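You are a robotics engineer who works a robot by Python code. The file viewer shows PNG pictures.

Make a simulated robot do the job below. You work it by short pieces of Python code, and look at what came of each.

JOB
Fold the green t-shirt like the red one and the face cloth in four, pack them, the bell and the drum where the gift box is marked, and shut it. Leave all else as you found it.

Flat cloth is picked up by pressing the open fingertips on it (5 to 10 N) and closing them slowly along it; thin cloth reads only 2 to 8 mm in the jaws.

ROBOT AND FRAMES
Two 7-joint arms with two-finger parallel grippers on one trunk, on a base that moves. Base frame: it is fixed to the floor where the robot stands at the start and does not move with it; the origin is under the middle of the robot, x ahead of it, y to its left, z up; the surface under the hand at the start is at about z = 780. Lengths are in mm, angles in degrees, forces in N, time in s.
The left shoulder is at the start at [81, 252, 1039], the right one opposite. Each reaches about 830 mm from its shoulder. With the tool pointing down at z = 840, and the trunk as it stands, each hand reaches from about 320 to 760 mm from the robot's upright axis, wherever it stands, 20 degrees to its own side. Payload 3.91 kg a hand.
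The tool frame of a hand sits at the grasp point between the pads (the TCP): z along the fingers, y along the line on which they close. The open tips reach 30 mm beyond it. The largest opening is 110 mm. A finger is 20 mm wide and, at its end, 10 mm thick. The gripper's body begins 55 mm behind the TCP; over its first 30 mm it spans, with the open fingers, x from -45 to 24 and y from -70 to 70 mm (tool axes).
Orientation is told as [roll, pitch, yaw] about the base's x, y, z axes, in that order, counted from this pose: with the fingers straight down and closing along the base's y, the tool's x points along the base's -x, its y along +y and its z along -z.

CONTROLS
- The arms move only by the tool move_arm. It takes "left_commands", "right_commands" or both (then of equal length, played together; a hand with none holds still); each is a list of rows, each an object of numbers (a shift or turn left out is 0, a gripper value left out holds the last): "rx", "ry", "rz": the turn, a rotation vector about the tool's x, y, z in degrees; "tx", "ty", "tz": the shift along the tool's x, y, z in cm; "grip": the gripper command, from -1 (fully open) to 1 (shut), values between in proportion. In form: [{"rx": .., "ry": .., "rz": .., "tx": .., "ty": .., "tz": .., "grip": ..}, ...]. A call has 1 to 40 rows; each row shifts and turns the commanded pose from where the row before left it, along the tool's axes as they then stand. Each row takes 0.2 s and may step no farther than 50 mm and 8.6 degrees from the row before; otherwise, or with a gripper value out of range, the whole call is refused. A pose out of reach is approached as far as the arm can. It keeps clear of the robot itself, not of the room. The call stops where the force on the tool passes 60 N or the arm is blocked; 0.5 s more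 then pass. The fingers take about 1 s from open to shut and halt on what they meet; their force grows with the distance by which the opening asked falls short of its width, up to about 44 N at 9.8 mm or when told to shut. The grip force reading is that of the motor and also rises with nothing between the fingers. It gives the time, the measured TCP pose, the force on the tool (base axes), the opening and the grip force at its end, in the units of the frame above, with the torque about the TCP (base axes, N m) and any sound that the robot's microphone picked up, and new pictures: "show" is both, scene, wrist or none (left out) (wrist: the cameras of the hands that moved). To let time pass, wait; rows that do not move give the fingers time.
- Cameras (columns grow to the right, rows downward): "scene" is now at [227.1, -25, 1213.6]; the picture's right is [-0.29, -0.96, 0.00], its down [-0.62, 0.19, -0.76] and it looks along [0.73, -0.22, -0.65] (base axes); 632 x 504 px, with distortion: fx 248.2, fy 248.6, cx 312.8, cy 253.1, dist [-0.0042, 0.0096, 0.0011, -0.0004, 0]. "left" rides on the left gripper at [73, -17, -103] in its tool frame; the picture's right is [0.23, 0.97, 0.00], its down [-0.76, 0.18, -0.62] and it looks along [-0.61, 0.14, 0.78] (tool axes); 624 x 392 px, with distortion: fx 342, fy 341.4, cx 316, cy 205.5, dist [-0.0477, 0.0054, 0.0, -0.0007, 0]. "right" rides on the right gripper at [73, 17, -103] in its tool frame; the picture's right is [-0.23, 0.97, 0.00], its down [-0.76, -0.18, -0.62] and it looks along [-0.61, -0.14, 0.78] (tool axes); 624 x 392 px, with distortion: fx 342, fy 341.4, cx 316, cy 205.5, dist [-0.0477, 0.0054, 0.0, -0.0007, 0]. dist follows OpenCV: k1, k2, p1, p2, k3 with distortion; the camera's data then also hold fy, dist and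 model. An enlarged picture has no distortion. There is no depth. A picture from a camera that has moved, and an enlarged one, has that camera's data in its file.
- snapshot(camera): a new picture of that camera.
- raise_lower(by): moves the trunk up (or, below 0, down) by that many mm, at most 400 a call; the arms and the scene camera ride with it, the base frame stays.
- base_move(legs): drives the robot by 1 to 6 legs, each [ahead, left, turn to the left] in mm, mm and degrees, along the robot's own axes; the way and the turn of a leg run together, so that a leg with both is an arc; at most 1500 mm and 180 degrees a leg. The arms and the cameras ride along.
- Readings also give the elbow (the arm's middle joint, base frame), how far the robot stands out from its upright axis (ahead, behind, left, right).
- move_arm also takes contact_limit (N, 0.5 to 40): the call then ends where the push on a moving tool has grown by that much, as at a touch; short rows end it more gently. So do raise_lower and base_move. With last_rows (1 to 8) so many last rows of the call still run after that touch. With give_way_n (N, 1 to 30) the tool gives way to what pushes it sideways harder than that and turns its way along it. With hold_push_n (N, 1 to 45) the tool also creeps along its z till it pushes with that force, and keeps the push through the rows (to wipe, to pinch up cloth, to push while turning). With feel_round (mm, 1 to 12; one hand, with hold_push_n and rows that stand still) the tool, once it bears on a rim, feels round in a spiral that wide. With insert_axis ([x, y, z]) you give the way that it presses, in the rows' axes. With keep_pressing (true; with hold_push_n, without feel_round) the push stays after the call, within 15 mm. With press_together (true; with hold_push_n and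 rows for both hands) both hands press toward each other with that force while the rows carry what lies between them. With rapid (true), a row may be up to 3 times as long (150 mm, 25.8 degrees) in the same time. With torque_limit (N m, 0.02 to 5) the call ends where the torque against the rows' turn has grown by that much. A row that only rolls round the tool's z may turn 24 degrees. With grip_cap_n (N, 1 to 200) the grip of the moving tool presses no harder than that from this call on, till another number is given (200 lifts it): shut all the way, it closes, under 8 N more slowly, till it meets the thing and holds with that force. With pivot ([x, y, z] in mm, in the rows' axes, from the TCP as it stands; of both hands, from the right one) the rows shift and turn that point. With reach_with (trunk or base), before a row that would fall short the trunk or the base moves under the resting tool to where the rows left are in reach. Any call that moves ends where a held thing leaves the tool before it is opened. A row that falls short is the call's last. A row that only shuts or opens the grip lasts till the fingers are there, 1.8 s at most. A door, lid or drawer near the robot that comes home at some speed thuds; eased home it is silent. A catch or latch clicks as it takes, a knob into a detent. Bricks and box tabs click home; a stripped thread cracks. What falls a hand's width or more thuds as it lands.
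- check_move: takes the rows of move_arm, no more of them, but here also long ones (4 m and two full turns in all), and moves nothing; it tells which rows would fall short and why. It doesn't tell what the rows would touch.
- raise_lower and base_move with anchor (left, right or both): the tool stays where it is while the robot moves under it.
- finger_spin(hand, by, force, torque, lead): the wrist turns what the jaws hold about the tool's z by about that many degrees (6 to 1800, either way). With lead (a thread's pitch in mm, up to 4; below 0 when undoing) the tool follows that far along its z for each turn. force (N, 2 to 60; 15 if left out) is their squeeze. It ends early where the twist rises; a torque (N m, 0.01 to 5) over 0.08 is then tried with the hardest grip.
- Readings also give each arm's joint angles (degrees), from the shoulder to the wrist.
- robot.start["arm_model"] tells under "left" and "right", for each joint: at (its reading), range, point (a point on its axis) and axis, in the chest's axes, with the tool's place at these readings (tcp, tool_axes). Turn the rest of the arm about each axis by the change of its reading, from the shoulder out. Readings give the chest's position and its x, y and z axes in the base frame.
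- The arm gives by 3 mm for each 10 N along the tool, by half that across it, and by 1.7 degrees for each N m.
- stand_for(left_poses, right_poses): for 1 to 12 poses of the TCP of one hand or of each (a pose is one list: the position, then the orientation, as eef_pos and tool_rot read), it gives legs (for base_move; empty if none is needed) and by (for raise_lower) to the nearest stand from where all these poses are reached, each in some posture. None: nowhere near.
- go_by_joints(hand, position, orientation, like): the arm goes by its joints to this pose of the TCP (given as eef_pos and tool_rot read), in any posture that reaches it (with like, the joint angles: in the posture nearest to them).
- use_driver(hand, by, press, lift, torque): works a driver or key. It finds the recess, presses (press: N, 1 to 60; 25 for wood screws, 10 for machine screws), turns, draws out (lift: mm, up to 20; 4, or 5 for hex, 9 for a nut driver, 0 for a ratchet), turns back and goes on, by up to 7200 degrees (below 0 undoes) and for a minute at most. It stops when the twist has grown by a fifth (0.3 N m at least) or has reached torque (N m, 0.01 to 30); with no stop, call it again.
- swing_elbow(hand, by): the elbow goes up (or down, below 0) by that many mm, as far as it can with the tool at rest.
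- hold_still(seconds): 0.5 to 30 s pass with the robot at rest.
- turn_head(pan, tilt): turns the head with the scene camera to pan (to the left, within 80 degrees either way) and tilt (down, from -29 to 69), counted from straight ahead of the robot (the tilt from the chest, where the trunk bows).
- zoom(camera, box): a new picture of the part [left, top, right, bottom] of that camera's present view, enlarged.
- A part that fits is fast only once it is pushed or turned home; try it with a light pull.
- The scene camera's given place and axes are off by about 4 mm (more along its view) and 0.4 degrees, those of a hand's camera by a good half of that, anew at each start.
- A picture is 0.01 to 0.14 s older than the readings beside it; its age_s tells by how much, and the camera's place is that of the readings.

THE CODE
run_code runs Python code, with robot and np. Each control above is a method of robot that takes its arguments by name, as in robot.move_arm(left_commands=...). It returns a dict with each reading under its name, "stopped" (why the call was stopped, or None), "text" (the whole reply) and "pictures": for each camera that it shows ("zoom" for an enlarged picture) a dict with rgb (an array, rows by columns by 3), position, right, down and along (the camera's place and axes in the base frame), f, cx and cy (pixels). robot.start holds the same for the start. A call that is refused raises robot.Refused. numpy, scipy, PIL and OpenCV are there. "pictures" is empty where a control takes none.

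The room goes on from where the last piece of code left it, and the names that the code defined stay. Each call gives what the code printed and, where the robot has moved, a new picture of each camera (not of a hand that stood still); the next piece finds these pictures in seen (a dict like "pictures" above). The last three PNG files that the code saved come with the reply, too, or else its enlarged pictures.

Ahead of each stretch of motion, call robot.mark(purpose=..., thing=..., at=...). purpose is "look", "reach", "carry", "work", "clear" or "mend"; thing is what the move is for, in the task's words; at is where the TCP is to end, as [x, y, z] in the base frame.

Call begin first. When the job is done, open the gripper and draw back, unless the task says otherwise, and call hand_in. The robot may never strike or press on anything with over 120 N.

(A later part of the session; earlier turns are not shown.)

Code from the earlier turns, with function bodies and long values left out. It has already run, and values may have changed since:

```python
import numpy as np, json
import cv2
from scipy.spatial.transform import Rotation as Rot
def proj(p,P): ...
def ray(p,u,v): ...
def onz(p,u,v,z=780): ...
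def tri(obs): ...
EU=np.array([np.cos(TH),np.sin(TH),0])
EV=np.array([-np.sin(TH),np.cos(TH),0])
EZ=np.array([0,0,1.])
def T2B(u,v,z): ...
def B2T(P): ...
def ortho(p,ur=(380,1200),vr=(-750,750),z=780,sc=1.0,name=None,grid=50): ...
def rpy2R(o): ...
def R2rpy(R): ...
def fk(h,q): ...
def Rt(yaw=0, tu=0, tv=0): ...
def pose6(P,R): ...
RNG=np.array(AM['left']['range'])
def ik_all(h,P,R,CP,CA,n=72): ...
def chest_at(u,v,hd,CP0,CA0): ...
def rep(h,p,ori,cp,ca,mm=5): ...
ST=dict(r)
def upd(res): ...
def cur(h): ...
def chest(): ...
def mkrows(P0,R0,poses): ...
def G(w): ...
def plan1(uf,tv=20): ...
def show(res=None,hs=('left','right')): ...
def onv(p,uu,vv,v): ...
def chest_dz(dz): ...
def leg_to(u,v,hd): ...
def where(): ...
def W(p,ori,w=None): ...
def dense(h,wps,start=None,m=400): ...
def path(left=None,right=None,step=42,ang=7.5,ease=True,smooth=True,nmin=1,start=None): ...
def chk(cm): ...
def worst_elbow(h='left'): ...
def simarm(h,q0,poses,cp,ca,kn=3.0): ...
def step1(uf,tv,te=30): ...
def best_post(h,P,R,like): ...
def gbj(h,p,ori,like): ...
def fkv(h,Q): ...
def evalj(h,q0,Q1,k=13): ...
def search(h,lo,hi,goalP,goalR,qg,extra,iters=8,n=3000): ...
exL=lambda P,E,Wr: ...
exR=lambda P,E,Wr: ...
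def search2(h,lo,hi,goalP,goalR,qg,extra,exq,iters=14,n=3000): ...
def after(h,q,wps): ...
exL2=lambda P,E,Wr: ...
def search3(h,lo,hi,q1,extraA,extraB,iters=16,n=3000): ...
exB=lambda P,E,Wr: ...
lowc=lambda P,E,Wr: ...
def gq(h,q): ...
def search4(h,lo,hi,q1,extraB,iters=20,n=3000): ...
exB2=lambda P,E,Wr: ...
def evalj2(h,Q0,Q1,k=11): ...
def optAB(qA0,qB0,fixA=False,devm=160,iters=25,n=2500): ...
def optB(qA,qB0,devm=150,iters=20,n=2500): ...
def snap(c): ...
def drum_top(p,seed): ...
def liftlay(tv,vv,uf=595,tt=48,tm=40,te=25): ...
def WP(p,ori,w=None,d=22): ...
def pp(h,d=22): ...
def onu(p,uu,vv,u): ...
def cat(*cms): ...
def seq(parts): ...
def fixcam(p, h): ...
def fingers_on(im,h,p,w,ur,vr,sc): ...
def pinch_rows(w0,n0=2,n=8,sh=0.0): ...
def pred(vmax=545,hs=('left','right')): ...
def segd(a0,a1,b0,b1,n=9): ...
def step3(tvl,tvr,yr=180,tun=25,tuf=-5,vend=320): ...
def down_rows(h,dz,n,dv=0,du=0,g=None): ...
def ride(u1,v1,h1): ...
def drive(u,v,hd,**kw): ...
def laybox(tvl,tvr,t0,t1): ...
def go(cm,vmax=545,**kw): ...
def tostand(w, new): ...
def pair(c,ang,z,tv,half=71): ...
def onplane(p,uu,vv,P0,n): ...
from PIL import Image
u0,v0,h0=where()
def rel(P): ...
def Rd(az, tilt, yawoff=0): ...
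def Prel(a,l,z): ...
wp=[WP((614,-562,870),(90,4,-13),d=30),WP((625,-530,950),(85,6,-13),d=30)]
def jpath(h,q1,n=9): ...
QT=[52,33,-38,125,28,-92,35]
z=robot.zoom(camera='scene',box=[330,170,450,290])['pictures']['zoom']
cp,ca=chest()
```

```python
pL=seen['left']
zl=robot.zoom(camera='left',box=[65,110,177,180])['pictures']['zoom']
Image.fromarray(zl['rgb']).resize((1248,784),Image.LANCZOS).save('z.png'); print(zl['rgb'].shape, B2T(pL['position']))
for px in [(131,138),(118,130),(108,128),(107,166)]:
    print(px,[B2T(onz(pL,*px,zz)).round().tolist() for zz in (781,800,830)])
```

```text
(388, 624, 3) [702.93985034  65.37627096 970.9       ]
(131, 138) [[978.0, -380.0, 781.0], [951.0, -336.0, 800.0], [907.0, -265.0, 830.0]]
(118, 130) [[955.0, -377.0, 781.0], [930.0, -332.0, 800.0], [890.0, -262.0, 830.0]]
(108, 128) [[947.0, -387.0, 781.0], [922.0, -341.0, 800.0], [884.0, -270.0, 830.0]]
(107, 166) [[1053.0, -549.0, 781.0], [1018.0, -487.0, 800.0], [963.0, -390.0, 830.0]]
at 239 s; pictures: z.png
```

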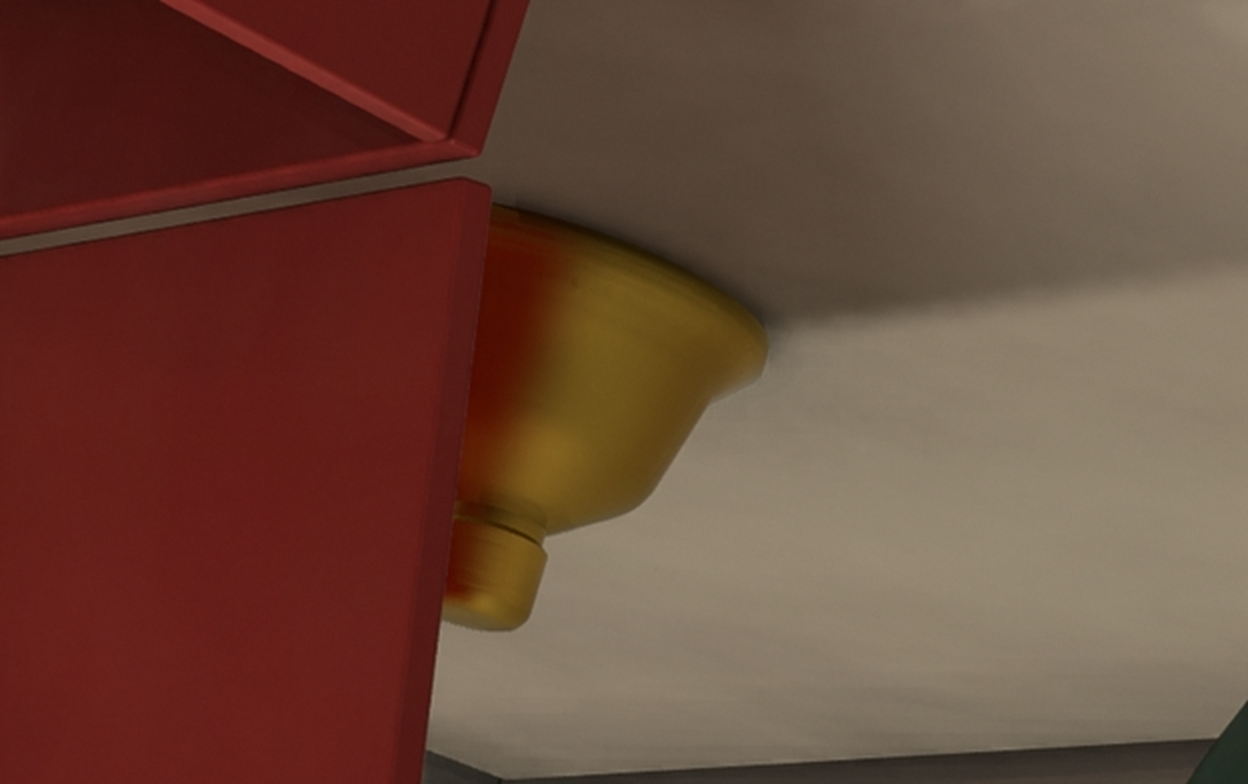

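```python
k=624/1248
for nm,px in [('rim right',(768,345)),('rim near',(560,213)),('knob top',(487,612)),('knob right',(546,556)),('neck',(500,520))]:
    print(nm,[B2T(onz(zl,px[0]*k,px[1]*k,zz)).round().tolist() for zz in (781,784,815,827)])
# overlay of a bell model
def bell_rings(c,prof):
    th=np.linspace(0,2*np.pi,60)
    return [np.array([T2B(c[0]+r*np.cos(t),c[1]+r*np.sin(t),c[2]+h) for t in th]) for r,h in prof]
def overlay(p,rings,sc=2,name='z.png',col=(0,255,255)):
    im=np.array(Image.fromarray(p['rgb']).resize((p['rgb'].shape[1]*sc,p['rgb'].shape[0]*sc),Image.LANCZOS))
    for rg in rings:
        uv=(proj(p,rg)+0.5)*sc-0.5
        cv2.polylines(im,[np.round(uv*8).astype(np.int32)],False,col,1,cv2.LINE_AA,3)
    if name: Image.fromarray(im).save(name)
    return im
prof=[(23.5,1),(23.5,4),(19,10),(14.5,28),(6,35),(6,37),(6,46)]
_=overlay(zl,bell_rings((958,-393,781),prof))
# lid edge check
for px in [(490,190),(432,700)]: print('lid edge',onv(zl,px[0]*k,px[1]*k,-234).round())
```

```text
rim right [[985.0, -384.0, 781.0], [980.0, -377.0, 784.0], [934.0, -304.0, 815.0], [917.0, -275.0, 827.0]]
rim near [[950.0, -377.0, 781.0], [946.0, -370.0, 784.0], [906.0, -298.0, 815.0], [890.0, -270.0, 827.0]]
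knob top [[1051.0, -543.0, 781.0], [1045.0, -534.0, 784.0], [989.0, -434.0, 815.0], [967.0, -396.0, 827.0]]
knob right [[1034.0, -504.0, 781.0], [1029.0, -495.0, 784.0], [975.0, -402.0, 815.0], [954.0, -366.0, 827.0]]
neck [[1022.0, -496.0, 781.0], [1017.0, -487.0, 784.0], [965.0, -396.0, 815.0], [945.0, -360.0, 827.0]]
lid edge [ 864. -234.  844.]
lid edge [ 872. -234.  886.]
at 239 s; pictures: z.png
```

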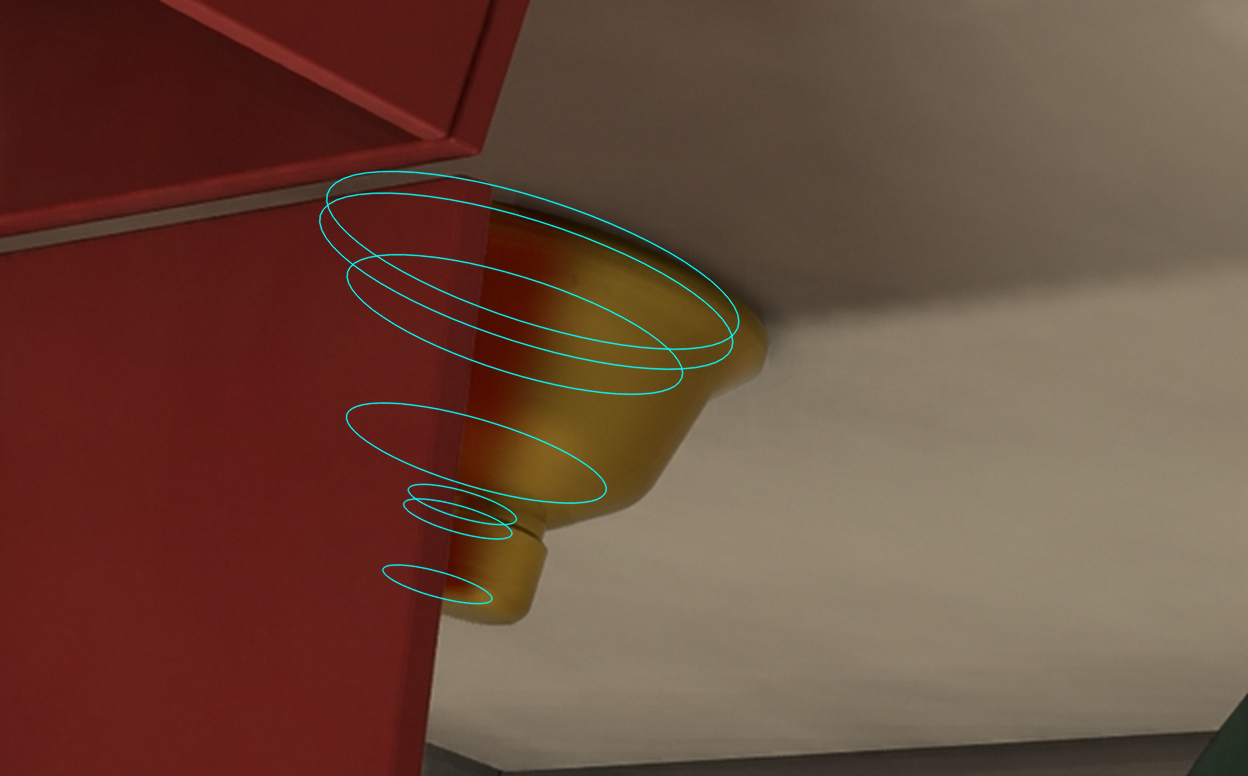

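```python
BELL=np.array([966,-399,781.])
def dlid(X,ang=100.):
    # distance of table-frame points to the lid plate
    X=np.atleast_2d(X); e=np.array([-np.cos(np.radians(ang)),0,np.sin(np.radians(ang))]); o=np.array([866,0,845.])
    s_=np.clip((X-o)@e,0,306); v=np.clip(X[:,1],-646,-234)
    return np.linalg.norm(X-(o+s_[:,None]*e+v[:,None]*[0,1,0]),axis=1)
def dbox(X):
    X=np.atleast_2d(X); lo=np.array([560,-646,700.]); hi=np.array([866,-234,845.])
    return np.linalg.norm(X-np.clip(X,lo,hi),axis=1)
MT=np.array([EU,EV,EZ])
def spheres(h,P,R,E,S):
    # all in table frame
    Wr=P-190*R[:,2]; out=[]
    d=(E-Wr)/np.linalg.norm(E-Wr)
    for t,rad in [(0,55),(40,45),(80,50),(120,58),(160,58),(200,55),(250,48),(308,57)]: out.append((Wr+t*d,rad))
    for a in (0.3,0.6): out.append((E+(S-E)*a,60))
    out.append((P-140*R[:,2],42))
    for x in (-35,14):
        for y in (-60,0,60):
            for zz in (-65,-95): out.append((P+R@[x,y,zz],12))
    out.append((P+R@[78,-17 if h=='left' else 17,-110],24))
    return np.array([o[0] for o in out]),np.array([o[1] for o in out])
def clear(h,P,R,E,S,ang=100.):
    X,rad=spheres(h,B2T(P),MT@R,B2T(E),B2T(S))
    return (dlid(X,ang)-rad).min(),(dbox(X)-rad).min(),(1140-X[:,0]-rad).min(),(X[:,2]-781-rad).min()
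def Wd(p,az,tilt,flip=0,w=None,d=22):
    R=Rd(az,tilt,flip); return (T2B(*p)-d*R[:,2],R,None if w is None else G(w))
rs=[]
for dz in (139,70):
  CP0,CA0=chest_dz(dz)
  for hd in (-40,-50,-60):
    for v0 in (-100,-50,0,50):
      cp_,ca_=chest_at(318,v0,hd,CP0,CA0); S=cp_+ca_@[20,252,0]
      best=[]
      for az in (-90,-105,-120):
        for ti in (40,48):
          for flip in (0,180):
            P,R,_=Wd((966,-399,822),az,ti,flip)
            for q,e,mg in ik_all('left',P,R,cp_,ca_,n=24):
                if mg>12 and q[1]<90 and q[5]<0 and q[3]>35:
                    c=clear('left',P,R,e,S); best.append((round(min(c)),az,ti,flip,np.round(c).tolist(),q.round().astype(int).tolist(),B2T(e).round().tolist()))
      best.sort(key=lambda x:-x[0])
      if best: print(dz,hd,v0,best[0])
```

```text
139 -40 -100 (27, -105, 48, 0, [27.0, 54.0, 78.0, 47.0], [87, 28, -79, 45, 123, -49, -73], [820.0, -20.0, 1057.0])
139 -40 -50 (16, -90, 48, 180, [16.0, 29.0, 102.0, 61.0], [85, 24, -75, 49, 103, -37, 133], [809.0, 11.0, 1045.0])
139 -50 -100 (36, -105, 48, 180, [36.0, 53.0, 75.0, 61.0], [66, 42, -44, 63, 97, -55, 119], [830.0, 2.0, 1008.0])
139 -50 -50 (36, -105, 48, 180, [36.0, 53.0, 75.0, 61.0], [80, 37, -64, 52, 111, -48, 115], [839.0, 0.0, 1040.0])
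139 -50 0 (16, -90, 48, 180, [16.0, 29.0, 102.0, 61.0], [72, 28, -45, 54, 77, -45, 141], [808.0, 21.0, 1003.0])
139 -60 -100 (40, -120, 48, 0, [41.0, 77.0, 40.0, 47.0], [56, 49, -27, 61, 101, -69, -77], [847.0, -30.0, 1006.0])
139 -60 -50 (40, -120, 48, 0, [43.0, 77.0, 40.0, 47.0], [72, 47, -52, 50, 114, -62, -81], [859.0, -28.0, 1038.0])
139 -60 0 (36, -105, 48, 180, [36.0, 53.0, 75.0, 61.0], [64, 38, -31, 56, 87, -57, 121], [831.0, 4.0, 998.0])
139 -60 50 (36, -105, 48, 180, [36.0, 53.0, 75.0, 61.0], [79, 34, -53, 40, 104, -50, 114], [832.0, -3.0, 1037.0])
70 -40 -100 (36, -105, 48, 180, [36.0, 53.0, 75.0, 61.0], [82, 30, -44, 62, 88, -64, 125], [821.0, -1.0, 953.0])
70 -40 -50 (36, -105, 48, 180, [36.0, 53.0, 75.0, 61.0], [92, 25, -60, 49, 100, -57, 121], [826.0, 2.0, 989.0])
70 -40 0 (16, -90, 48, 180, [16.0, 29.0, 102.0, 61.0], [86, 15, -41, 51, 69, -55, 142], [794.0, 14.0, 956.0])
70 -50 -100 (40, -120, 48, 0, [43.0, 77.0, 40.0, 47.0], [76, 39, -32, 61, 93, -77, -69], [844.0, -29.0, 949.0])
70 -50 -50 (40, -120, 48, 0, [40.0, 77.0, 40.0, 47.0], [83, 31, -35, 50, 91, -76, -72], [839.0, -33.0, 964.0])
70 -50 0 (36, -105, 48, 180, [36.0, 53.0, 75.0, 61.0], [81, 27, -31, 55, 78, -66, 126], [823.0, 1.0, 947.0])
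70 -50 50 (36, -105, 48, 180, [36.0, 53.0, 75.0, 61.0], [93, 21, -50, 36, 92, -58, 120], [821.0, -3.0, 994.0])
70 -60 -100 (45, -120, 40, 180, [45.0, 76.0, 51.0, 73.0], [88, 66, -69, 76, 116, -59, 115], [895.0, -11.0, 1039.0])
70 -60 -50 (44, -120, 40, 180, [44.0, 76.0, 51.0, 73.0], [93, 58, -72, 67, 115, -60, 116], [893.0, -11.0, 1033.0])
70 -60 0 (40, -120, 40, 180, [40.0, 76.0, 51.0, 73.0], [97, 48, -74, 55, 115, -62, 114], [883.0, -16.0, 1031.0])
70 -60 50 (40, -120, 48, 0, [41.0, 77.0, 40.0, 47.0], [90, 33, -43, 36, 98, -71, -75], [846.0, -29.0, 994.0])
at 239 s; pictures: none, as the robot has not moved
```

```python
def opts(st,dz,p,az,ti,flip,h='left',n=24,ang=100.,d=22):
    CP0,CA0=chest_dz(dz); cp_,ca_=chest_at(*st,CP0,CA0); S=cp_+ca_@[20,252 if h=='left' else -252,0]
    P,R,_=Wd(p,az,ti,flip,d=d); out=[]
    print('--',st,dz,p,az,ti,flip)
    for q,e,mg in ik_all(h,P,R,cp_,ca_,n=n):
        if mg>5 and q[1]<90 and q[5]<0:
            c=clear(h,P,R,e,S,ang); print('  ',np.round(c).tolist(),q.round().astype(int).tolist(),B2T(e).round().tolist(),round(mg)); out.append(q)
    return out
st=(318,-90,-52)
opts(st,139,(966,-399,822),-108,45,180)
opts(st,139,(1005,-230,850),-108,45,180)
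opts(st,139,(795,-536,825),-65,45,180)
_=opts(st,139,(795,-606,815),-65,35,180)
_=opts(st,139,(795,-606,815),-65,35,0)
```

```text
-- (318, -90, -52) 139 (966, -399, 822) -108 45 180
   [5.0, 59.0, 72.0, 66.0] [58, 22, 0, 61, 59, -81, 113] [775.0, -60.0, 951.0] 34
   [17.0, 59.0, 72.0, 66.0] [59, 30, -13, 61, 71, -73, 117] [797.0, -36.0, 966.0] 42
   [26.0, 59.0, 72.0, 66.0] [62, 36, -28, 61, 83, -66, 119] [818.0, -17.0, 988.0] 49
   [33.0, 59.0, 72.0, 66.0] [68, 42, -45, 61, 96, -58, 119] [837.0, -6.0, 1016.0] 53
   [37.0, 59.0, 72.0, 66.0] [76, 47, -64, 61, 110, -50, 116] [854.0, -3.0, 1047.0] 54
   [37.0, 59.0, 72.0, 66.0] [87, 49, -85, 61, 126, -43, 111] [866.0, -8.0, 1081.0] 38
   [33.0, 59.0, 72.0, 66.0] [98, 48, -106, 61, 146, -38, 102] [873.0, -20.0, 1113.0] 18
   [-43.0, 59.0, 72.0, 66.0] [111, -1, 135, 61, -70, -74, 50] [766.0, -229.0, 1155.0] 12
   [-48.0, 59.0, 72.0, 66.0] [106, -6, 122, 61, -58, -81, 54] [746.0, -240.0, 1127.0] 17
   [-52.0, 59.0, 72.0, 66.0] [99, -9, 108, 61, -46, -87, 59] [730.0, -243.0, 1096.0] 14
   [-55.0, 59.0, 72.0, 66.0] [91, -10, 94, 61, -33, -92, 65] [718.0, -238.0, 1062.0] 13
   [-55.0, 59.0, 72.0, 66.0] [84, -10, 79, 61, -20, -96, 72] [711.0, -226.0, 1030.0] 13
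   [-54.0, 59.0, 72.0, 66.0] [77, -7, 65, 61, -6, -98, 80] [709.0, -206.0, 1000.0] 16
   [-48.0, 59.0, 72.0, 66.0] [71, -3, 51, 61, 7, -98, 88] [713.0, -181.0, 975.0] 17
   [-36.0, 59.0, 72.0, 66.0] [66, 2, 38, 61, 21, -96, 95] [723.0, -151.0, 956.0] 19
   [-22.0, 59.0, 72.0, 66.0] [62, 8, 25, 61, 34, -92, 102] [737.0, -120.0, 946.0] 23
   [-8.0, 59.0, 72.0, 66.0] [59, 15, 13, 61, 47, -87, 109] [755.0, -89.0, 944.0] 28
-- (318, -90, -52) 139 (1005, -230, 850) -108 45 180
   [98.0, 131.0, 33.0, 94.0] [42, 39, 11, 74, 76, -89, 110] [789.0, 67.0, 953.0] 26
   [98.0, 131.0, 33.0, 94.0] [41, 48, -1, 74, 87, -80, 112] [805.0, 98.0, 980.0] 35
   [98.0, 131.0, 33.0, 94.0] [43, 57, -15, 74, 99, -70, 111] [823.0, 119.0, 1015.0] 45
   [98.0, 131.0, 33.0, 94.0] [50, 65, -33, 74, 112, -61, 109] [839.0, 130.0, 1055.0] 52
   [98.0, 131.0, 33.0, 94.0] [67, 71, -61, 74, 126, -53, 103] [854.0, 129.0, 1096.0] 38
   [98.0, 131.0, 33.0, 94.0] [94, 72, -99, 74, 144, -46, 94] [866.0, 118.0, 1137.0] 20
   [41.0, 131.0, 33.0, 94.0] [118, 13, 133, 74, -80, -85, 33] [823.0, -167.0, 1191.0] 14
   [28.0, 131.0, 33.0, 94.0] [111, 8, 122, 74, -69, -94, 36] [805.0, -189.0, 1156.0] 21
   [23.0, 131.0, 33.0, 94.0] [103, 4, 111, 74, -56, -102, 40] [789.0, -199.0, 1117.0] 13
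   [25.0, 131.0, 33.0, 94.0] [94, 2, 99, 74, -43, -110, 47] [774.0, -199.0, 1075.0] 5
   [98.0, 131.0, 33.0, 88.0] [49, 23, 31, 74, 51, -106, 102] [762.0, -12.0, 926.0] 9
   [98.0, 131.0, 33.0, 94.0] [45, 31, 21, 74, 64, -98, 107] [774.0, 30.0, 934.0] 17
-- (318, -90, -52) 139 (795, -536, 825) -65 45 180
   [35.0, 5.0, 300.0, 62.0] [50, 5, -27, 87, 6, -66, -164] [673.0, -107.0, 900.0] 8
   [35.0, 5.0, 300.0, 69.0] [56, 14, -39, 87, 11, -64, -152] [719.0, -97.0, 920.0] 20
   [35.0, 5.0, 300.0, 69.0] [63, 20, -53, 87, 17, -62, -141] [760.0, -94.0, 951.0] 31
   [35.0, 5.0, 289.0, 69.0] [72, 25, -68, 87, 21, -58, -129] [794.0, -98.0, 990.0] 43
   [35.0, 5.0, 266.0, 69.0] [83, 28, -84, 87, 25, -54, -117] [817.0, -110.0, 1035.0] 51
   [35.0, 5.0, 254.0, 69.0] [94, 28, -100, 87, 28, -49, -105] [829.0, -128.0, 1082.0] 47
   [35.0, 5.0, 255.0, 69.0] [105, 24, -116, 87, 30, -44, -92] [829.0, -151.0, 1128.0] 31
   [35.0, 5.0, 268.0, 69.0] [114, 19, -131, 87, 30, -39, -78] [816.0, -177.0, 1170.0] 16
-- (318, -90, -52) 139 (795, -606, 815) -65 35 180
   [29.0, 9.0, 295.0, 73.0] [69, 0, -38, 59, 16, -65, -159] [696.0, -191.0, 973.0] 13
   [29.0, 9.0, 295.0, 73.0] [74, 5, -51, 59, 25, -62, -151] [724.0, -188.0, 992.0] 21
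   [29.0, 9.0, 295.0, 73.0] [80, 9, -65, 59, 34, -58, -144] [747.0, -189.0, 1017.0] 28
   [29.0, 9.0, 295.0, 73.0] [87, 11, -80, 59, 43, -54, -137] [763.0, -193.0, 1046.0] 34
   [29.0, 9.0, 295.0, 73.0] [94, 11, -95, 59, 52, -48, -130] [772.0, -202.0, 1078.0] 34
   [29.0, 9.0, 295.0, 73.0] [101, 10, -109, 59, 61, -42, -124] [773.0, -214.0, 1110.0] 33
   [29.0, 9.0, 295.0, 73.0] [108, 7, -123, 59, 69, -35, -119] [765.0, -228.0, 1140.0] 24
   [29.0, 9.0, 295.0, 73.0] [113, 2, -137, 59, 79, -28, -115] [749.0, -243.0, 1165.0] 10
-- (318, -90, -52) 139 (795, -606, 815) -65 35 0
   [24.0, 9.0, 288.0, 73.0] [63, -12, -12, 59, -4, -66, 4] [633.0, -209.0, 958.0] 11
   [24.0, 9.0, 288.0, 73.0] [66, -6, -25, 59, 6, -66, 12] [665.0, -199.0, 961.0] 17
   [24.0, 9.0, 288.0, 73.0] [69, 0, -38, 59, 16, -65, 21] [696.0, -191.0, 973.0] 23
   [24.0, 9.0, 288.0, 73.0] [74, 5, -51, 59, 25, -62, 29] [724.0, -188.0, 992.0] 28
   [24.0, 9.0, 288.0, 73.0] [80, 9, -65, 59, 34, -58, 36] [747.0, -189.0, 1017.0] 32
   [24.0, 9.0, 288.0, 73.0] [87, 11, -80, 59, 43, -54, 43] [763.0, -193.0, 1046.0] 34
   [24.0, 9.0, 288.0, 73.0] [94, 11, -95, 59, 52, -48, 50] [772.0, -202.0, 1078.0] 34
   [24.0, 9.0, 288.0, 73.0] [101, 10, -109, 59, 61, -42, 56] [773.0, -214.0, 1110.0] 33
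   [24.0, 9.0, 288.0, 73.0] [108, 7, -123, 59, 69, -35, 61] [765.0, -228.0, 1140.0] 24
   [24.0, 9.0, 288.0, 73.0] [113, 2, -137, 59, 79, -28, 65] [749.0, -243.0, 1165.0] 10
at 239 s; pictures: none, as the robot has not moved
```

```python
st=(318,-85,-54)
a=opts(st,139,(966,-399,822),-114,40,0)
b=opts(st,139,(985,-215,865),-108,40,0)
c=opts(st,139,(795,-536,825),-62,40,0)
```

```text
-- (318, -85, -54) 139 (966, -399, 822) -114 40 0
   [-3.0, 68.0, 64.0, 68.0] [61, 24, -1, 58, 57, -85, -70] [788.0, -74.0, 964.0] 30
   [8.0, 68.0, 64.0, 68.0] [62, 31, -15, 58, 70, -79, -67] [808.0, -52.0, 979.0] 36
   [17.0, 68.0, 64.0, 68.0] [66, 37, -30, 58, 82, -71, -65] [828.0, -35.0, 1000.0] 44
   [24.0, 68.0, 64.0, 68.0] [71, 43, -47, 58, 95, -64, -64] [846.0, -25.0, 1027.0] 51
   [27.0, 68.0, 64.0, 68.0] [79, 47, -66, 58, 109, -56, -66] [860.0, -22.0, 1058.0] 55
   [27.0, 68.0, 64.0, 68.0] [90, 48, -87, 58, 124, -50, -70] [870.0, -27.0, 1089.0] 40
   [24.0, 68.0, 64.0, 68.0] [100, 47, -108, 58, 142, -44, -78] [876.0, -39.0, 1121.0] 22
   [-42.0, 68.0, 64.0, 68.0] [111, 1, 134, 58, -77, -74, -129] [769.0, -233.0, 1156.0] 13
   [-43.0, 68.0, 64.0, 68.0] [106, -4, 120, 58, -65, -81, -126] [751.0, -243.0, 1129.0] 19
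   [-46.0, 68.0, 64.0, 68.0] [99, -6, 106, 58, -52, -88, -122] [736.0, -246.0, 1099.0] 17
   [-48.0, 68.0, 64.0, 68.0] [92, -7, 92, 58, -39, -93, -117] [726.0, -241.0, 1067.0] 16
   [-48.0, 68.0, 64.0, 68.0] [85, -7, 78, 58, -26, -97, -110] [721.0, -228.0, 1036.0] 16
   [-46.0, 68.0, 64.0, 68.0] [79, -5, 64, 58, -11, -100, -103] [721.0, -210.0, 1008.0] 15
   [-42.0, 68.0, 64.0, 68.0] [73, -1, 51, 58, 3, -100, -95] [726.0, -186.0, 984.0] 15
   [-37.0, 68.0, 64.0, 68.0] [68, 4, 37, 58, 17, -99, -88] [736.0, -159.0, 967.0] 16
   [-27.0, 68.0, 64.0, 68.0] [64, 10, 25, 58, 31, -96, -81] [750.0, -129.0, 958.0] 19
   [-15.0, 68.0, 64.0, 68.0] [62, 17, 12, 58, 44, -91, -75] [768.0, -101.0, 957.0] 24
-- (318, -85, -54) 139 (985, -215, 865) -108 40 0
   [71.0, 134.0, 58.0, 106.0] [36, 39, 17, 86, 71, -94, -63] [780.0, 79.0, 943.0] 21
   [71.0, 134.0, 58.0, 111.0] [33, 49, 8, 86, 82, -84, -60] [798.0, 115.0, 975.0] 31
   [71.0, 134.0, 58.0, 111.0] [32, 59, -3, 86, 92, -73, -60] [817.0, 140.0, 1015.0] 42
   [71.0, 134.0, 58.0, 111.0] [36, 68, -18, 86, 104, -63, -61] [835.0, 153.0, 1061.0] 52
   [71.0, 134.0, 58.0, 111.0] [53, 77, -45, 86, 117, -53, -66] [851.0, 154.0, 1109.0] 47
   [71.0, 134.0, 58.0, 111.0] [101, 80, -104, 86, 133, -44, -74] [863.0, 142.0, 1157.0] 31
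   [57.0, 134.0, 58.0, 111.0] [130, 19, 141, 86, -95, -71, -151] [830.0, -150.0, 1256.0] 6
   [35.0, 134.0, 58.0, 111.0] [123, 11, 132, 86, -84, -82, -151] [812.0, -186.0, 1224.0] 15
   [23.0, 134.0, 58.0, 111.0] [115, 6, 121, 86, -73, -92, -149] [793.0, -211.0, 1184.0] 23
   [19.0, 134.0, 58.0, 111.0] [106, 1, 111, 86, -62, -102, -145] [775.0, -225.0, 1138.0] 13
   [71.0, 134.0, 58.0, 85.0] [40, 30, 26, 86, 60, -104, -67] [763.0, 36.0, 922.0] 11
-- (318, -85, -54) 139 (795, -536, 825) -62 40 0
   [31.0, 7.0, 294.0, 63.0] [47, -13, -4, 86, -9, -72, -3] [585.0, -158.0, 901.0] 10
   [31.0, 7.0, 294.0, 60.0] [49, -4, -15, 86, -2, -73, 8] [632.0, -138.0, 898.0] 19
   [31.0, 7.0, 294.0, 70.0] [52, 6, -27, 86, 5, -73, 20] [680.0, -122.0, 907.0] 29
   [31.0, 7.0, 294.0, 71.0] [58, 14, -39, 86, 13, -71, 31] [725.0, -113.0, 928.0] 37
   [31.0, 7.0, 294.0, 71.0] [65, 21, -53, 86, 19, -68, 41] [765.0, -110.0, 960.0] 44
   [31.0, 7.0, 286.0, 71.0] [74, 26, -68, 86, 26, -64, 52] [798.0, -115.0, 999.0] 49
   [31.0, 7.0, 264.0, 71.0] [85, 28, -84, 86, 31, -59, 63] [819.0, -126.0, 1044.0] 51
   [31.0, 7.0, 253.0, 71.0] [96, 28, -100, 86, 36, -53, 73] [830.0, -142.0, 1091.0] 47
   [31.0, 7.0, 256.0, 71.0] [106, 25, -116, 86, 40, -46, 84] [828.0, -164.0, 1137.0] 31
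   [31.0, 7.0, 270.0, 71.0] [115, 19, -131, 86, 42, -40, 96] [813.0, -188.0, 1179.0] 16
at 239 s; pictures: none, as the robot has not moved
```

```python
st=(318,-85,-54)
b=opts(st,139,(985,-205,868),-108,44,0,n=36)
CP0,CA0=chest_dz(139); cpn,can=chest_at(*st,CP0,CA0)
qpre=min(b,key=lambda q:abs(q[2]+35)+abs(q[4]-112)); print(qpre.round())
jpath('left',qpre)
# approach with the elbow left alone
w0=Wd((985,-205,868),-108,44); w1=Wd((975,-330,845),-112,44); w2=Wd((966,-399,822),-113,44)
cm=path(left=[w1,w2],step=25,start={'left':(w0[0],w0[1])})
for kn in (0,3):
    for (q,e,er),(P,R) in list(zip(simarm('left',qpre,path.pos['left'],cpn,can,kn),path.pos['left']))[1::2]:
        print(kn,q.round().astype(int).tolist(),e.round(),np.round(clear('left',P,R,T2B(*e),cpn+can@[20,252,0])))
```

```text
-- (318, -85, -54) 139 (985, -205, 868) -108 44 0
   [85.0, 143.0, 54.0, 104.0] [33, 41, 19, 85, 77, -92, -65] [777.0, 94.0, 945.0] 23
   [85.0, 143.0, 54.0, 104.0] [30, 47, 13, 85, 84, -85, -63] [789.0, 119.0, 966.0] 30
   [85.0, 143.0, 54.0, 104.0] [28, 53, 7, 85, 91, -78, -63] [801.0, 139.0, 991.0] 37
   [85.0, 143.0, 54.0, 104.0] [28, 60, 0, 85, 98, -71, -64] [813.0, 153.0, 1019.0] 44
   [85.0, 143.0, 54.0, 104.0] [29, 66, -8, 85, 106, -64, -65] [825.0, 163.0, 1049.0] 51
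   [85.0, 143.0, 54.0, 104.0] [33, 73, -20, 85, 114, -58, -68] [836.0, 167.0, 1080.0] 50
   [85.0, 143.0, 54.0, 104.0] [47, 78, -41, 85, 124, -51, -72] [846.0, 165.0, 1113.0] 40
   [85.0, 143.0, 54.0, 104.0] [80, 82, -82, 85, 135, -46, -78] [856.0, 157.0, 1144.0] 29
   [85.0, 143.0, 54.0, 104.0] [120, 80, -129, 85, 148, -42, -86] [863.0, 144.0, 1174.0] 16
   [66.0, 143.0, 54.0, 104.0] [129, 20, 140, 85, -92, -77, -153] [836.0, -144.0, 1247.0] 7
   [50.0, 143.0, 54.0, 104.0] [124, 15, 133, 85, -85, -84, -153] [825.0, -168.0, 1226.0] 14
   [39.0, 143.0, 54.0, 104.0] [119, 11, 127, 85, -78, -91, -152] [813.0, -188.0, 1201.0] 20
   [31.0, 143.0, 54.0, 104.0] [113, 8, 120, 85, -71, -98, -150] [801.0, -203.0, 1173.0] 17
   [27.0, 143.0, 54.0, 104.0] [107, 5, 113, 85, -63, -104, -148] [789.0, -212.0, 1143.0] 11
   [85.0, 143.0, 54.0, 80.0] [39, 29, 31, 85, 62, -105, -70] [758.0, 36.0, 918.0] 10
   [85.0, 143.0, 54.0, 91.0] [36, 35, 25, 85, 69, -99, -67] [767.0, 67.0, 929.0] 16
[ 33.  73. -20.  85. 114. -58. -68.]
   left tip [827.   0. 906.] cam [703.  87. 960.] wr [ 720.   73. 1083.] elb [649. 348. 963.]
   left tip [830.  33. 867.] cam [727. 131. 941.] wr [ 752.  103. 1061.] elb [639. 375. 969.]
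   left tip [830.  67. 839.] cam [750. 176. 924.] wr [ 781.  140. 1040.] elb [629. 401. 978.]
   left tip [832. 102. 820.] cam [771. 221. 909.] wr [ 806.  183. 1023.] elb [619. 426. 989.]
   left tip [837. 137. 812.] cam [790. 265. 896.] wr [ 827.  230. 1011.] elb [ 609.  448. 1003.]
   left tip [847. 172. 814.] cam [809. 309. 887.] wr [ 843.  281. 1004.] elb [ 599.  469. 1020.]
   left tip [864. 208. 823.] cam [828. 352. 884.] wr [ 855.  333. 1004.] elb [ 590.  487. 1039.]
   left tip [886. 247. 842.] cam [847. 396. 888.] wr [ 863.  385. 1011.] elb [ 582.  503. 1060.]
   left tip [913. 289. 868.] cam [868. 440. 900.] wr [ 868.  436. 1025.] elb [ 576.  516. 1083.]
0 [41, 68, -24, 83, 109, -60, -65] [ 839.  142. 1059.] [ 62. 126.  54. 100.]
0 [50, 60, -29, 78, 102, -63, -64] [ 843.  100. 1036.] [40. 99. 54. 92.]
0 [57, 53, -32, 72, 98, -65, -64] [ 844.   55. 1021.] [39. 84. 55. 82.]
0 [63, 46, -35, 64, 94, -65, -65] [ 840.   10. 1012.] [36. 74. 58. 68.]
0 [66, 41, -37, 58, 92, -65, -67] [ 835.  -21. 1009.] [29. 66. 61. 58.]
3 [40, 66, -21, 83, 107, -62, -65] [ 837.  141. 1053.] [ 62. 126.  54. 100.]
3 [48, 58, -24, 78, 100, -65, -63] [ 839.   97. 1027.] [40. 99. 54. 92.]
3 [55, 51, -27, 72, 94, -68, -63] [ 838.   52. 1011.] [39. 84. 55. 82.]
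3 [61, 44, -30, 64, 90, -68, -65] [ 834.    6. 1002.] [36. 74. 58. 68.]
3 [64, 39, -31, 58, 87, -68, -67] [828. -26. 999.] [27. 66. 61. 58.]
at 239 s; pictures: none, as the robot has not moved
```

```python
b=opts(st,139,(985,-200,905),-108,44,0,n=48)
qpre=min(b,key=lambda q:abs(q[2]+38)+abs(q[4]-120)); print(qpre.round())
jpath('left',qpre)
robot.mark(purpose='reach',thing='bell',at=[float(x) for x in Wd((966,-399,822),-113,44)[0]])
res=gq('left',qpre)
if res is not None and res['stopped'] is None: ride(*st)
```

```text
-- (318, -85, -54) 139 (985, -200, 905) -108 44 0
   [86.0, 173.0, 54.0, 116.0] [34, 43, 21, 89, 78, -95, -61] [786.0, 97.0, 954.0] 20
   [86.0, 173.0, 54.0, 132.0] [32, 47, 17, 89, 84, -90, -60] [793.0, 117.0, 970.0] 25
   [86.0, 173.0, 54.0, 141.0] [30, 52, 13, 89, 89, -85, -59] [801.0, 134.0, 988.0] 30
   [86.0, 173.0, 54.0, 141.0] [28, 57, 9, 89, 94, -79, -60] [809.0, 149.0, 1009.0] 36
   [86.0, 173.0, 54.0, 141.0] [27, 62, 4, 89, 99, -74, -60] [816.0, 161.0, 1031.0] 41
   [86.0, 173.0, 54.0, 141.0] [26, 67, -1, 89, 105, -69, -61] [824.0, 169.0, 1055.0] 46
   [86.0, 173.0, 54.0, 141.0] [28, 72, -8, 89, 111, -63, -63] [831.0, 175.0, 1079.0] 52
   [86.0, 173.0, 54.0, 141.0] [32, 77, -17, 89, 117, -58, -66] [838.0, 177.0, 1105.0] 47
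   [86.0, 173.0, 54.0, 141.0] [44, 82, -35, 89, 124, -54, -69] [845.0, 175.0, 1130.0] 40
   [86.0, 173.0, 54.0, 141.0] [80, 85, -76, 89, 132, -49, -73] [850.0, 170.0, 1156.0] 32
   [86.0, 173.0, 54.0, 141.0] [129, 83, -130, 89, 141, -46, -79] [855.0, 162.0, 1180.0] 17
   [86.0, 173.0, 54.0, 141.0] [138, 23, 141, 89, -100, -73, -152] [836.0, -119.0, 1289.0] 6
   [76.0, 173.0, 54.0, 141.0] [134, 19, 137, 89, -95, -78, -152] [829.0, -141.0, 1276.0] 10
   [64.0, 173.0, 54.0, 141.0] [130, 16, 132, 89, -90, -84, -152] [822.0, -161.0, 1261.0] 15
   [51.0, 173.0, 54.0, 141.0] [126, 12, 128, 89, -85, -89, -152] [814.0, -178.0, 1242.0] 19
   [41.0, 173.0, 54.0, 141.0] [122, 9, 123, 89, -79, -94, -151] [806.0, -193.0, 1222.0] 21
   [34.0, 173.0, 54.0, 141.0] [118, 7, 118, 89, -74, -100, -150] [798.0, -205.0, 1200.0] 15
   [30.0, 173.0, 54.0, 141.0] [113, 5, 113, 89, -69, -105, -148] [791.0, -214.0, 1176.0] 10
   [28.0, 173.0, 54.0, 141.0] [108, 3, 108, 89, -63, -110, -146] [783.0, -219.0, 1151.0] 5
   [86.0, 173.0, 54.0, 93.0] [39, 33, 29, 89, 67, -106, -64] [772.0, 52.0, 931.0] 9
   [86.0, 173.0, 54.0, 103.0] [36, 38, 25, 89, 73, -101, -62] [779.0, 75.0, 941.0] 14
[ 44.  82. -35.  89. 124. -54. -69.]
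   left tip [827.   0. 906.] cam [703.  87. 960.] wr [ 720.   73. 1083.] elb [649. 348. 963.]
   left tip [826.  32. 868.] cam [726. 133. 943.] wr [ 751.  103. 1062.] elb [643. 379. 975.]
   left tip [824.  67. 842.] cam [748. 178. 929.] wr [ 779.  140. 1044.] elb [636. 408. 990.]
   left tip [823. 103. 827.] cam [769. 224. 918.] wr [ 804.  182. 1031.] elb [ 628.  435. 1008.]
   left tip [827. 138. 823.] cam [789. 268. 909.] wr [ 825.  230. 1023.] elb [ 619.  459. 1029.]
   left tip [837. 173. 830.] cam [807. 312. 905.] wr [ 842.  281. 1022.] elb [ 609.  481. 1052.]
   left tip [855. 210. 846.] cam [825. 355. 907.] wr [ 854.  334. 1028.] elb [ 599.  500. 1077.]
   left tip [880. 249. 871.] cam [845. 399. 918.] wr [ 862.  388. 1041.] elb [ 588.  516. 1104.]
   left tip [910. 293. 905.] cam [865. 444. 937.] wr [ 865.  440. 1062.] elb [ 578.  528. 1133.]
t 241.7 stopped None
  >> stops so far: 1
left T [905.3 314.3 926. ] z [ 0.2  -0.67 -0.72] y [0.96 0.29 0.  ] w 59.7 gf 0.1 F [ 0.1  0.3 -0.2] elb [ 576.  527. 1130.] q [42, 80, -32, 88, 123, -55, -68]
right T [ 700.3 -303.3  934.8] z [ 0.59 -0.05 -0.8 ] y [ 0.05  1.   -0.02] w 55.2 gf 0.1 F [-0.2  0.   0.4] elb [ 364. -469.  963.] q [55, 36, -43, 125, 30, -90, 39]
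 ride left v range elbow/wrist/tcp [ 179.  -57. -183.] [526. 439. 312.] end [[840.0, 179.0, 1127.0], [1028.0, -57.0, 1062.0], [988.0, -183.0, 927.0]]
 ride right v range elbow/wrist/tcp [-523. -504. -576.] [-469. -296. -305.] end [[100.0, -520.0, 964.0], [383.0, -504.0, 1086.0], [471.0, -576.0, 934.0]]
at 242 s; pictures: scene, left
```

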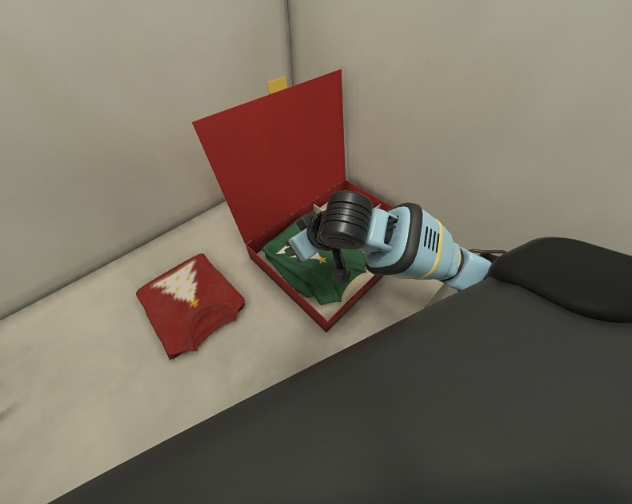

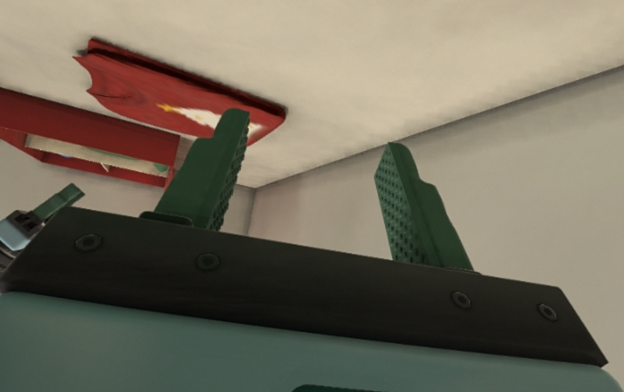

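```python
res=drive(*st)
res=robot.turn_head(pan=25,tilt=48); upd(res)
s=res['pictures']['scene']; Image.fromarray(s['rgb']).resize((1264,1008),Image.LANCZOS).save('s.png')
l=snap('left')[0]; Image.fromarray(l['rgb']).resize((1248,784),Image.LANCZOS).save('l.png')
```

```text
ride left v range elbow/wrist/tcp [ 179.  -57. -183.] [526. 439. 312.] end [[840.0, 179.0, 1127.0], [1028.0, -57.0, 1062.0], [988.0, -183.0, 927.0]]
 ride right v range elbow/wrist/tcp [-523. -504. -576.] [-469. -296. -305.] end [[100.0, -520.0, 964.0], [383.0, -504.0, 1086.0], [471.0, -576.0, 934.0]]
t 244.1 stopped None
  >> stops so far: 1
left T [ 985.4 -190.8  927.6] z [-0.22 -0.66 -0.72] y [ 0.95 -0.31  0.01] w 59.7 gf 0.1 F [-0.  -0.2  0. ] elb [ 840.  172. 1129.] q [42, 81, -32, 88, 123, -54, -68]
right T [ 462.8 -579.1  933.8] z [ 0.46 -0.38 -0.8 ] y [ 0.62  0.79 -0.02] w 55.2 gf 0.0 F [-0.3 -0.4  0.6] elb [  91. -518.  962.] q [55, 36, -43, 125, 30, -90, 39]
[314.6, -82.1, np.float64(-54.5)] [526.0, 280.0, 674.0, 510.0]
at 246 s; pictures: scene, right, left, s.png, l.png
```

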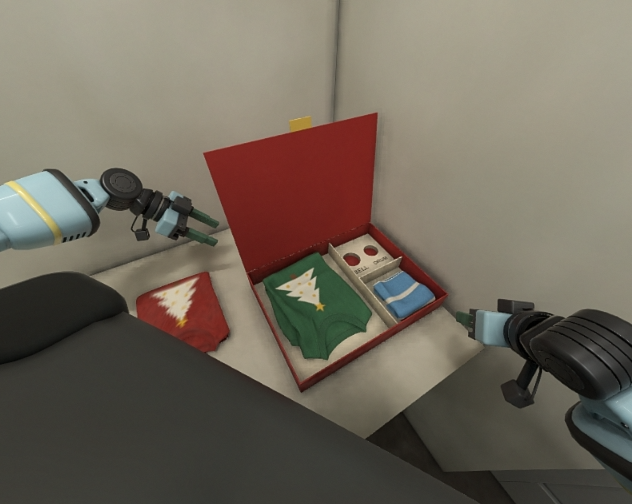

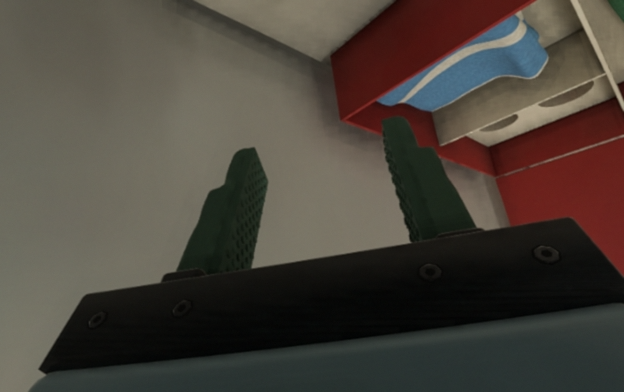

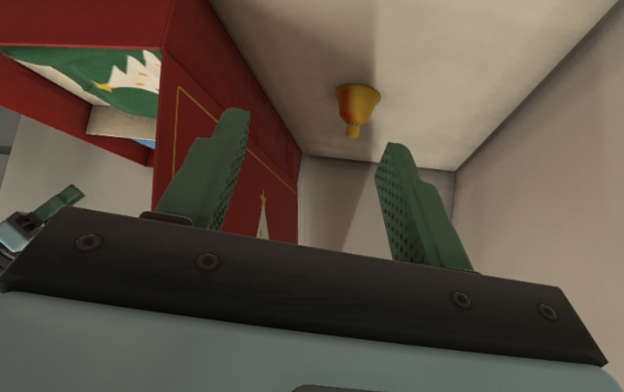

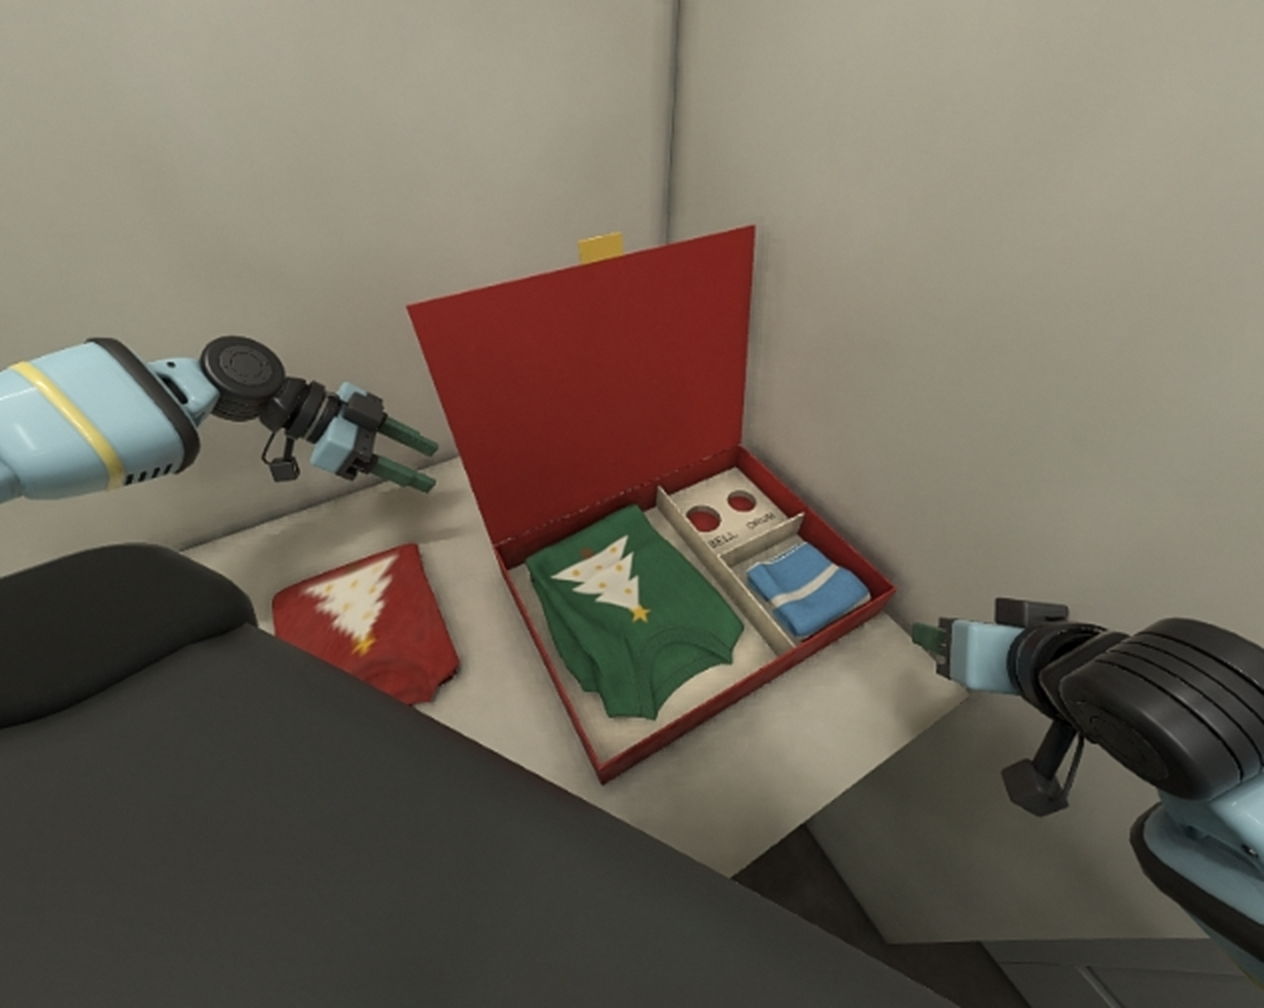

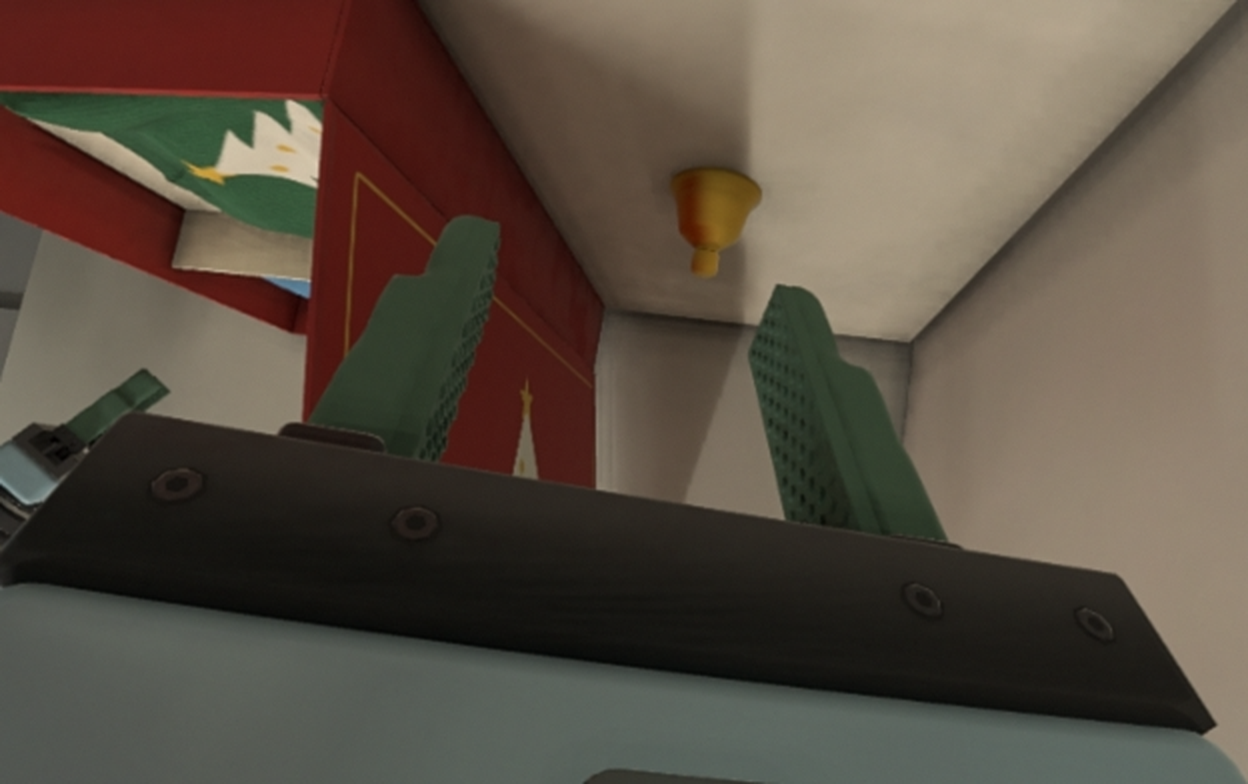

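```python
zl2=robot.zoom(camera='left',box=[300,72,412,142])['pictures']['zoom']
X,e=tri([(zl,487*k,612*k),(l,704/2,270/2)]); print(B2T(X).round(1),e)
print(B2T(onz(l,716/2,188/2,783)).round(1))
_=overlay(zl2,bell_rings((966,-399,781),prof))
```

```text
[ 972.7 -406.4  823.3] [array([ 1. , -1.5]), array([-0.1,  0.5])]
[ 974.1 -394.2  783. ]
at 246 s; pictures: z.png
```

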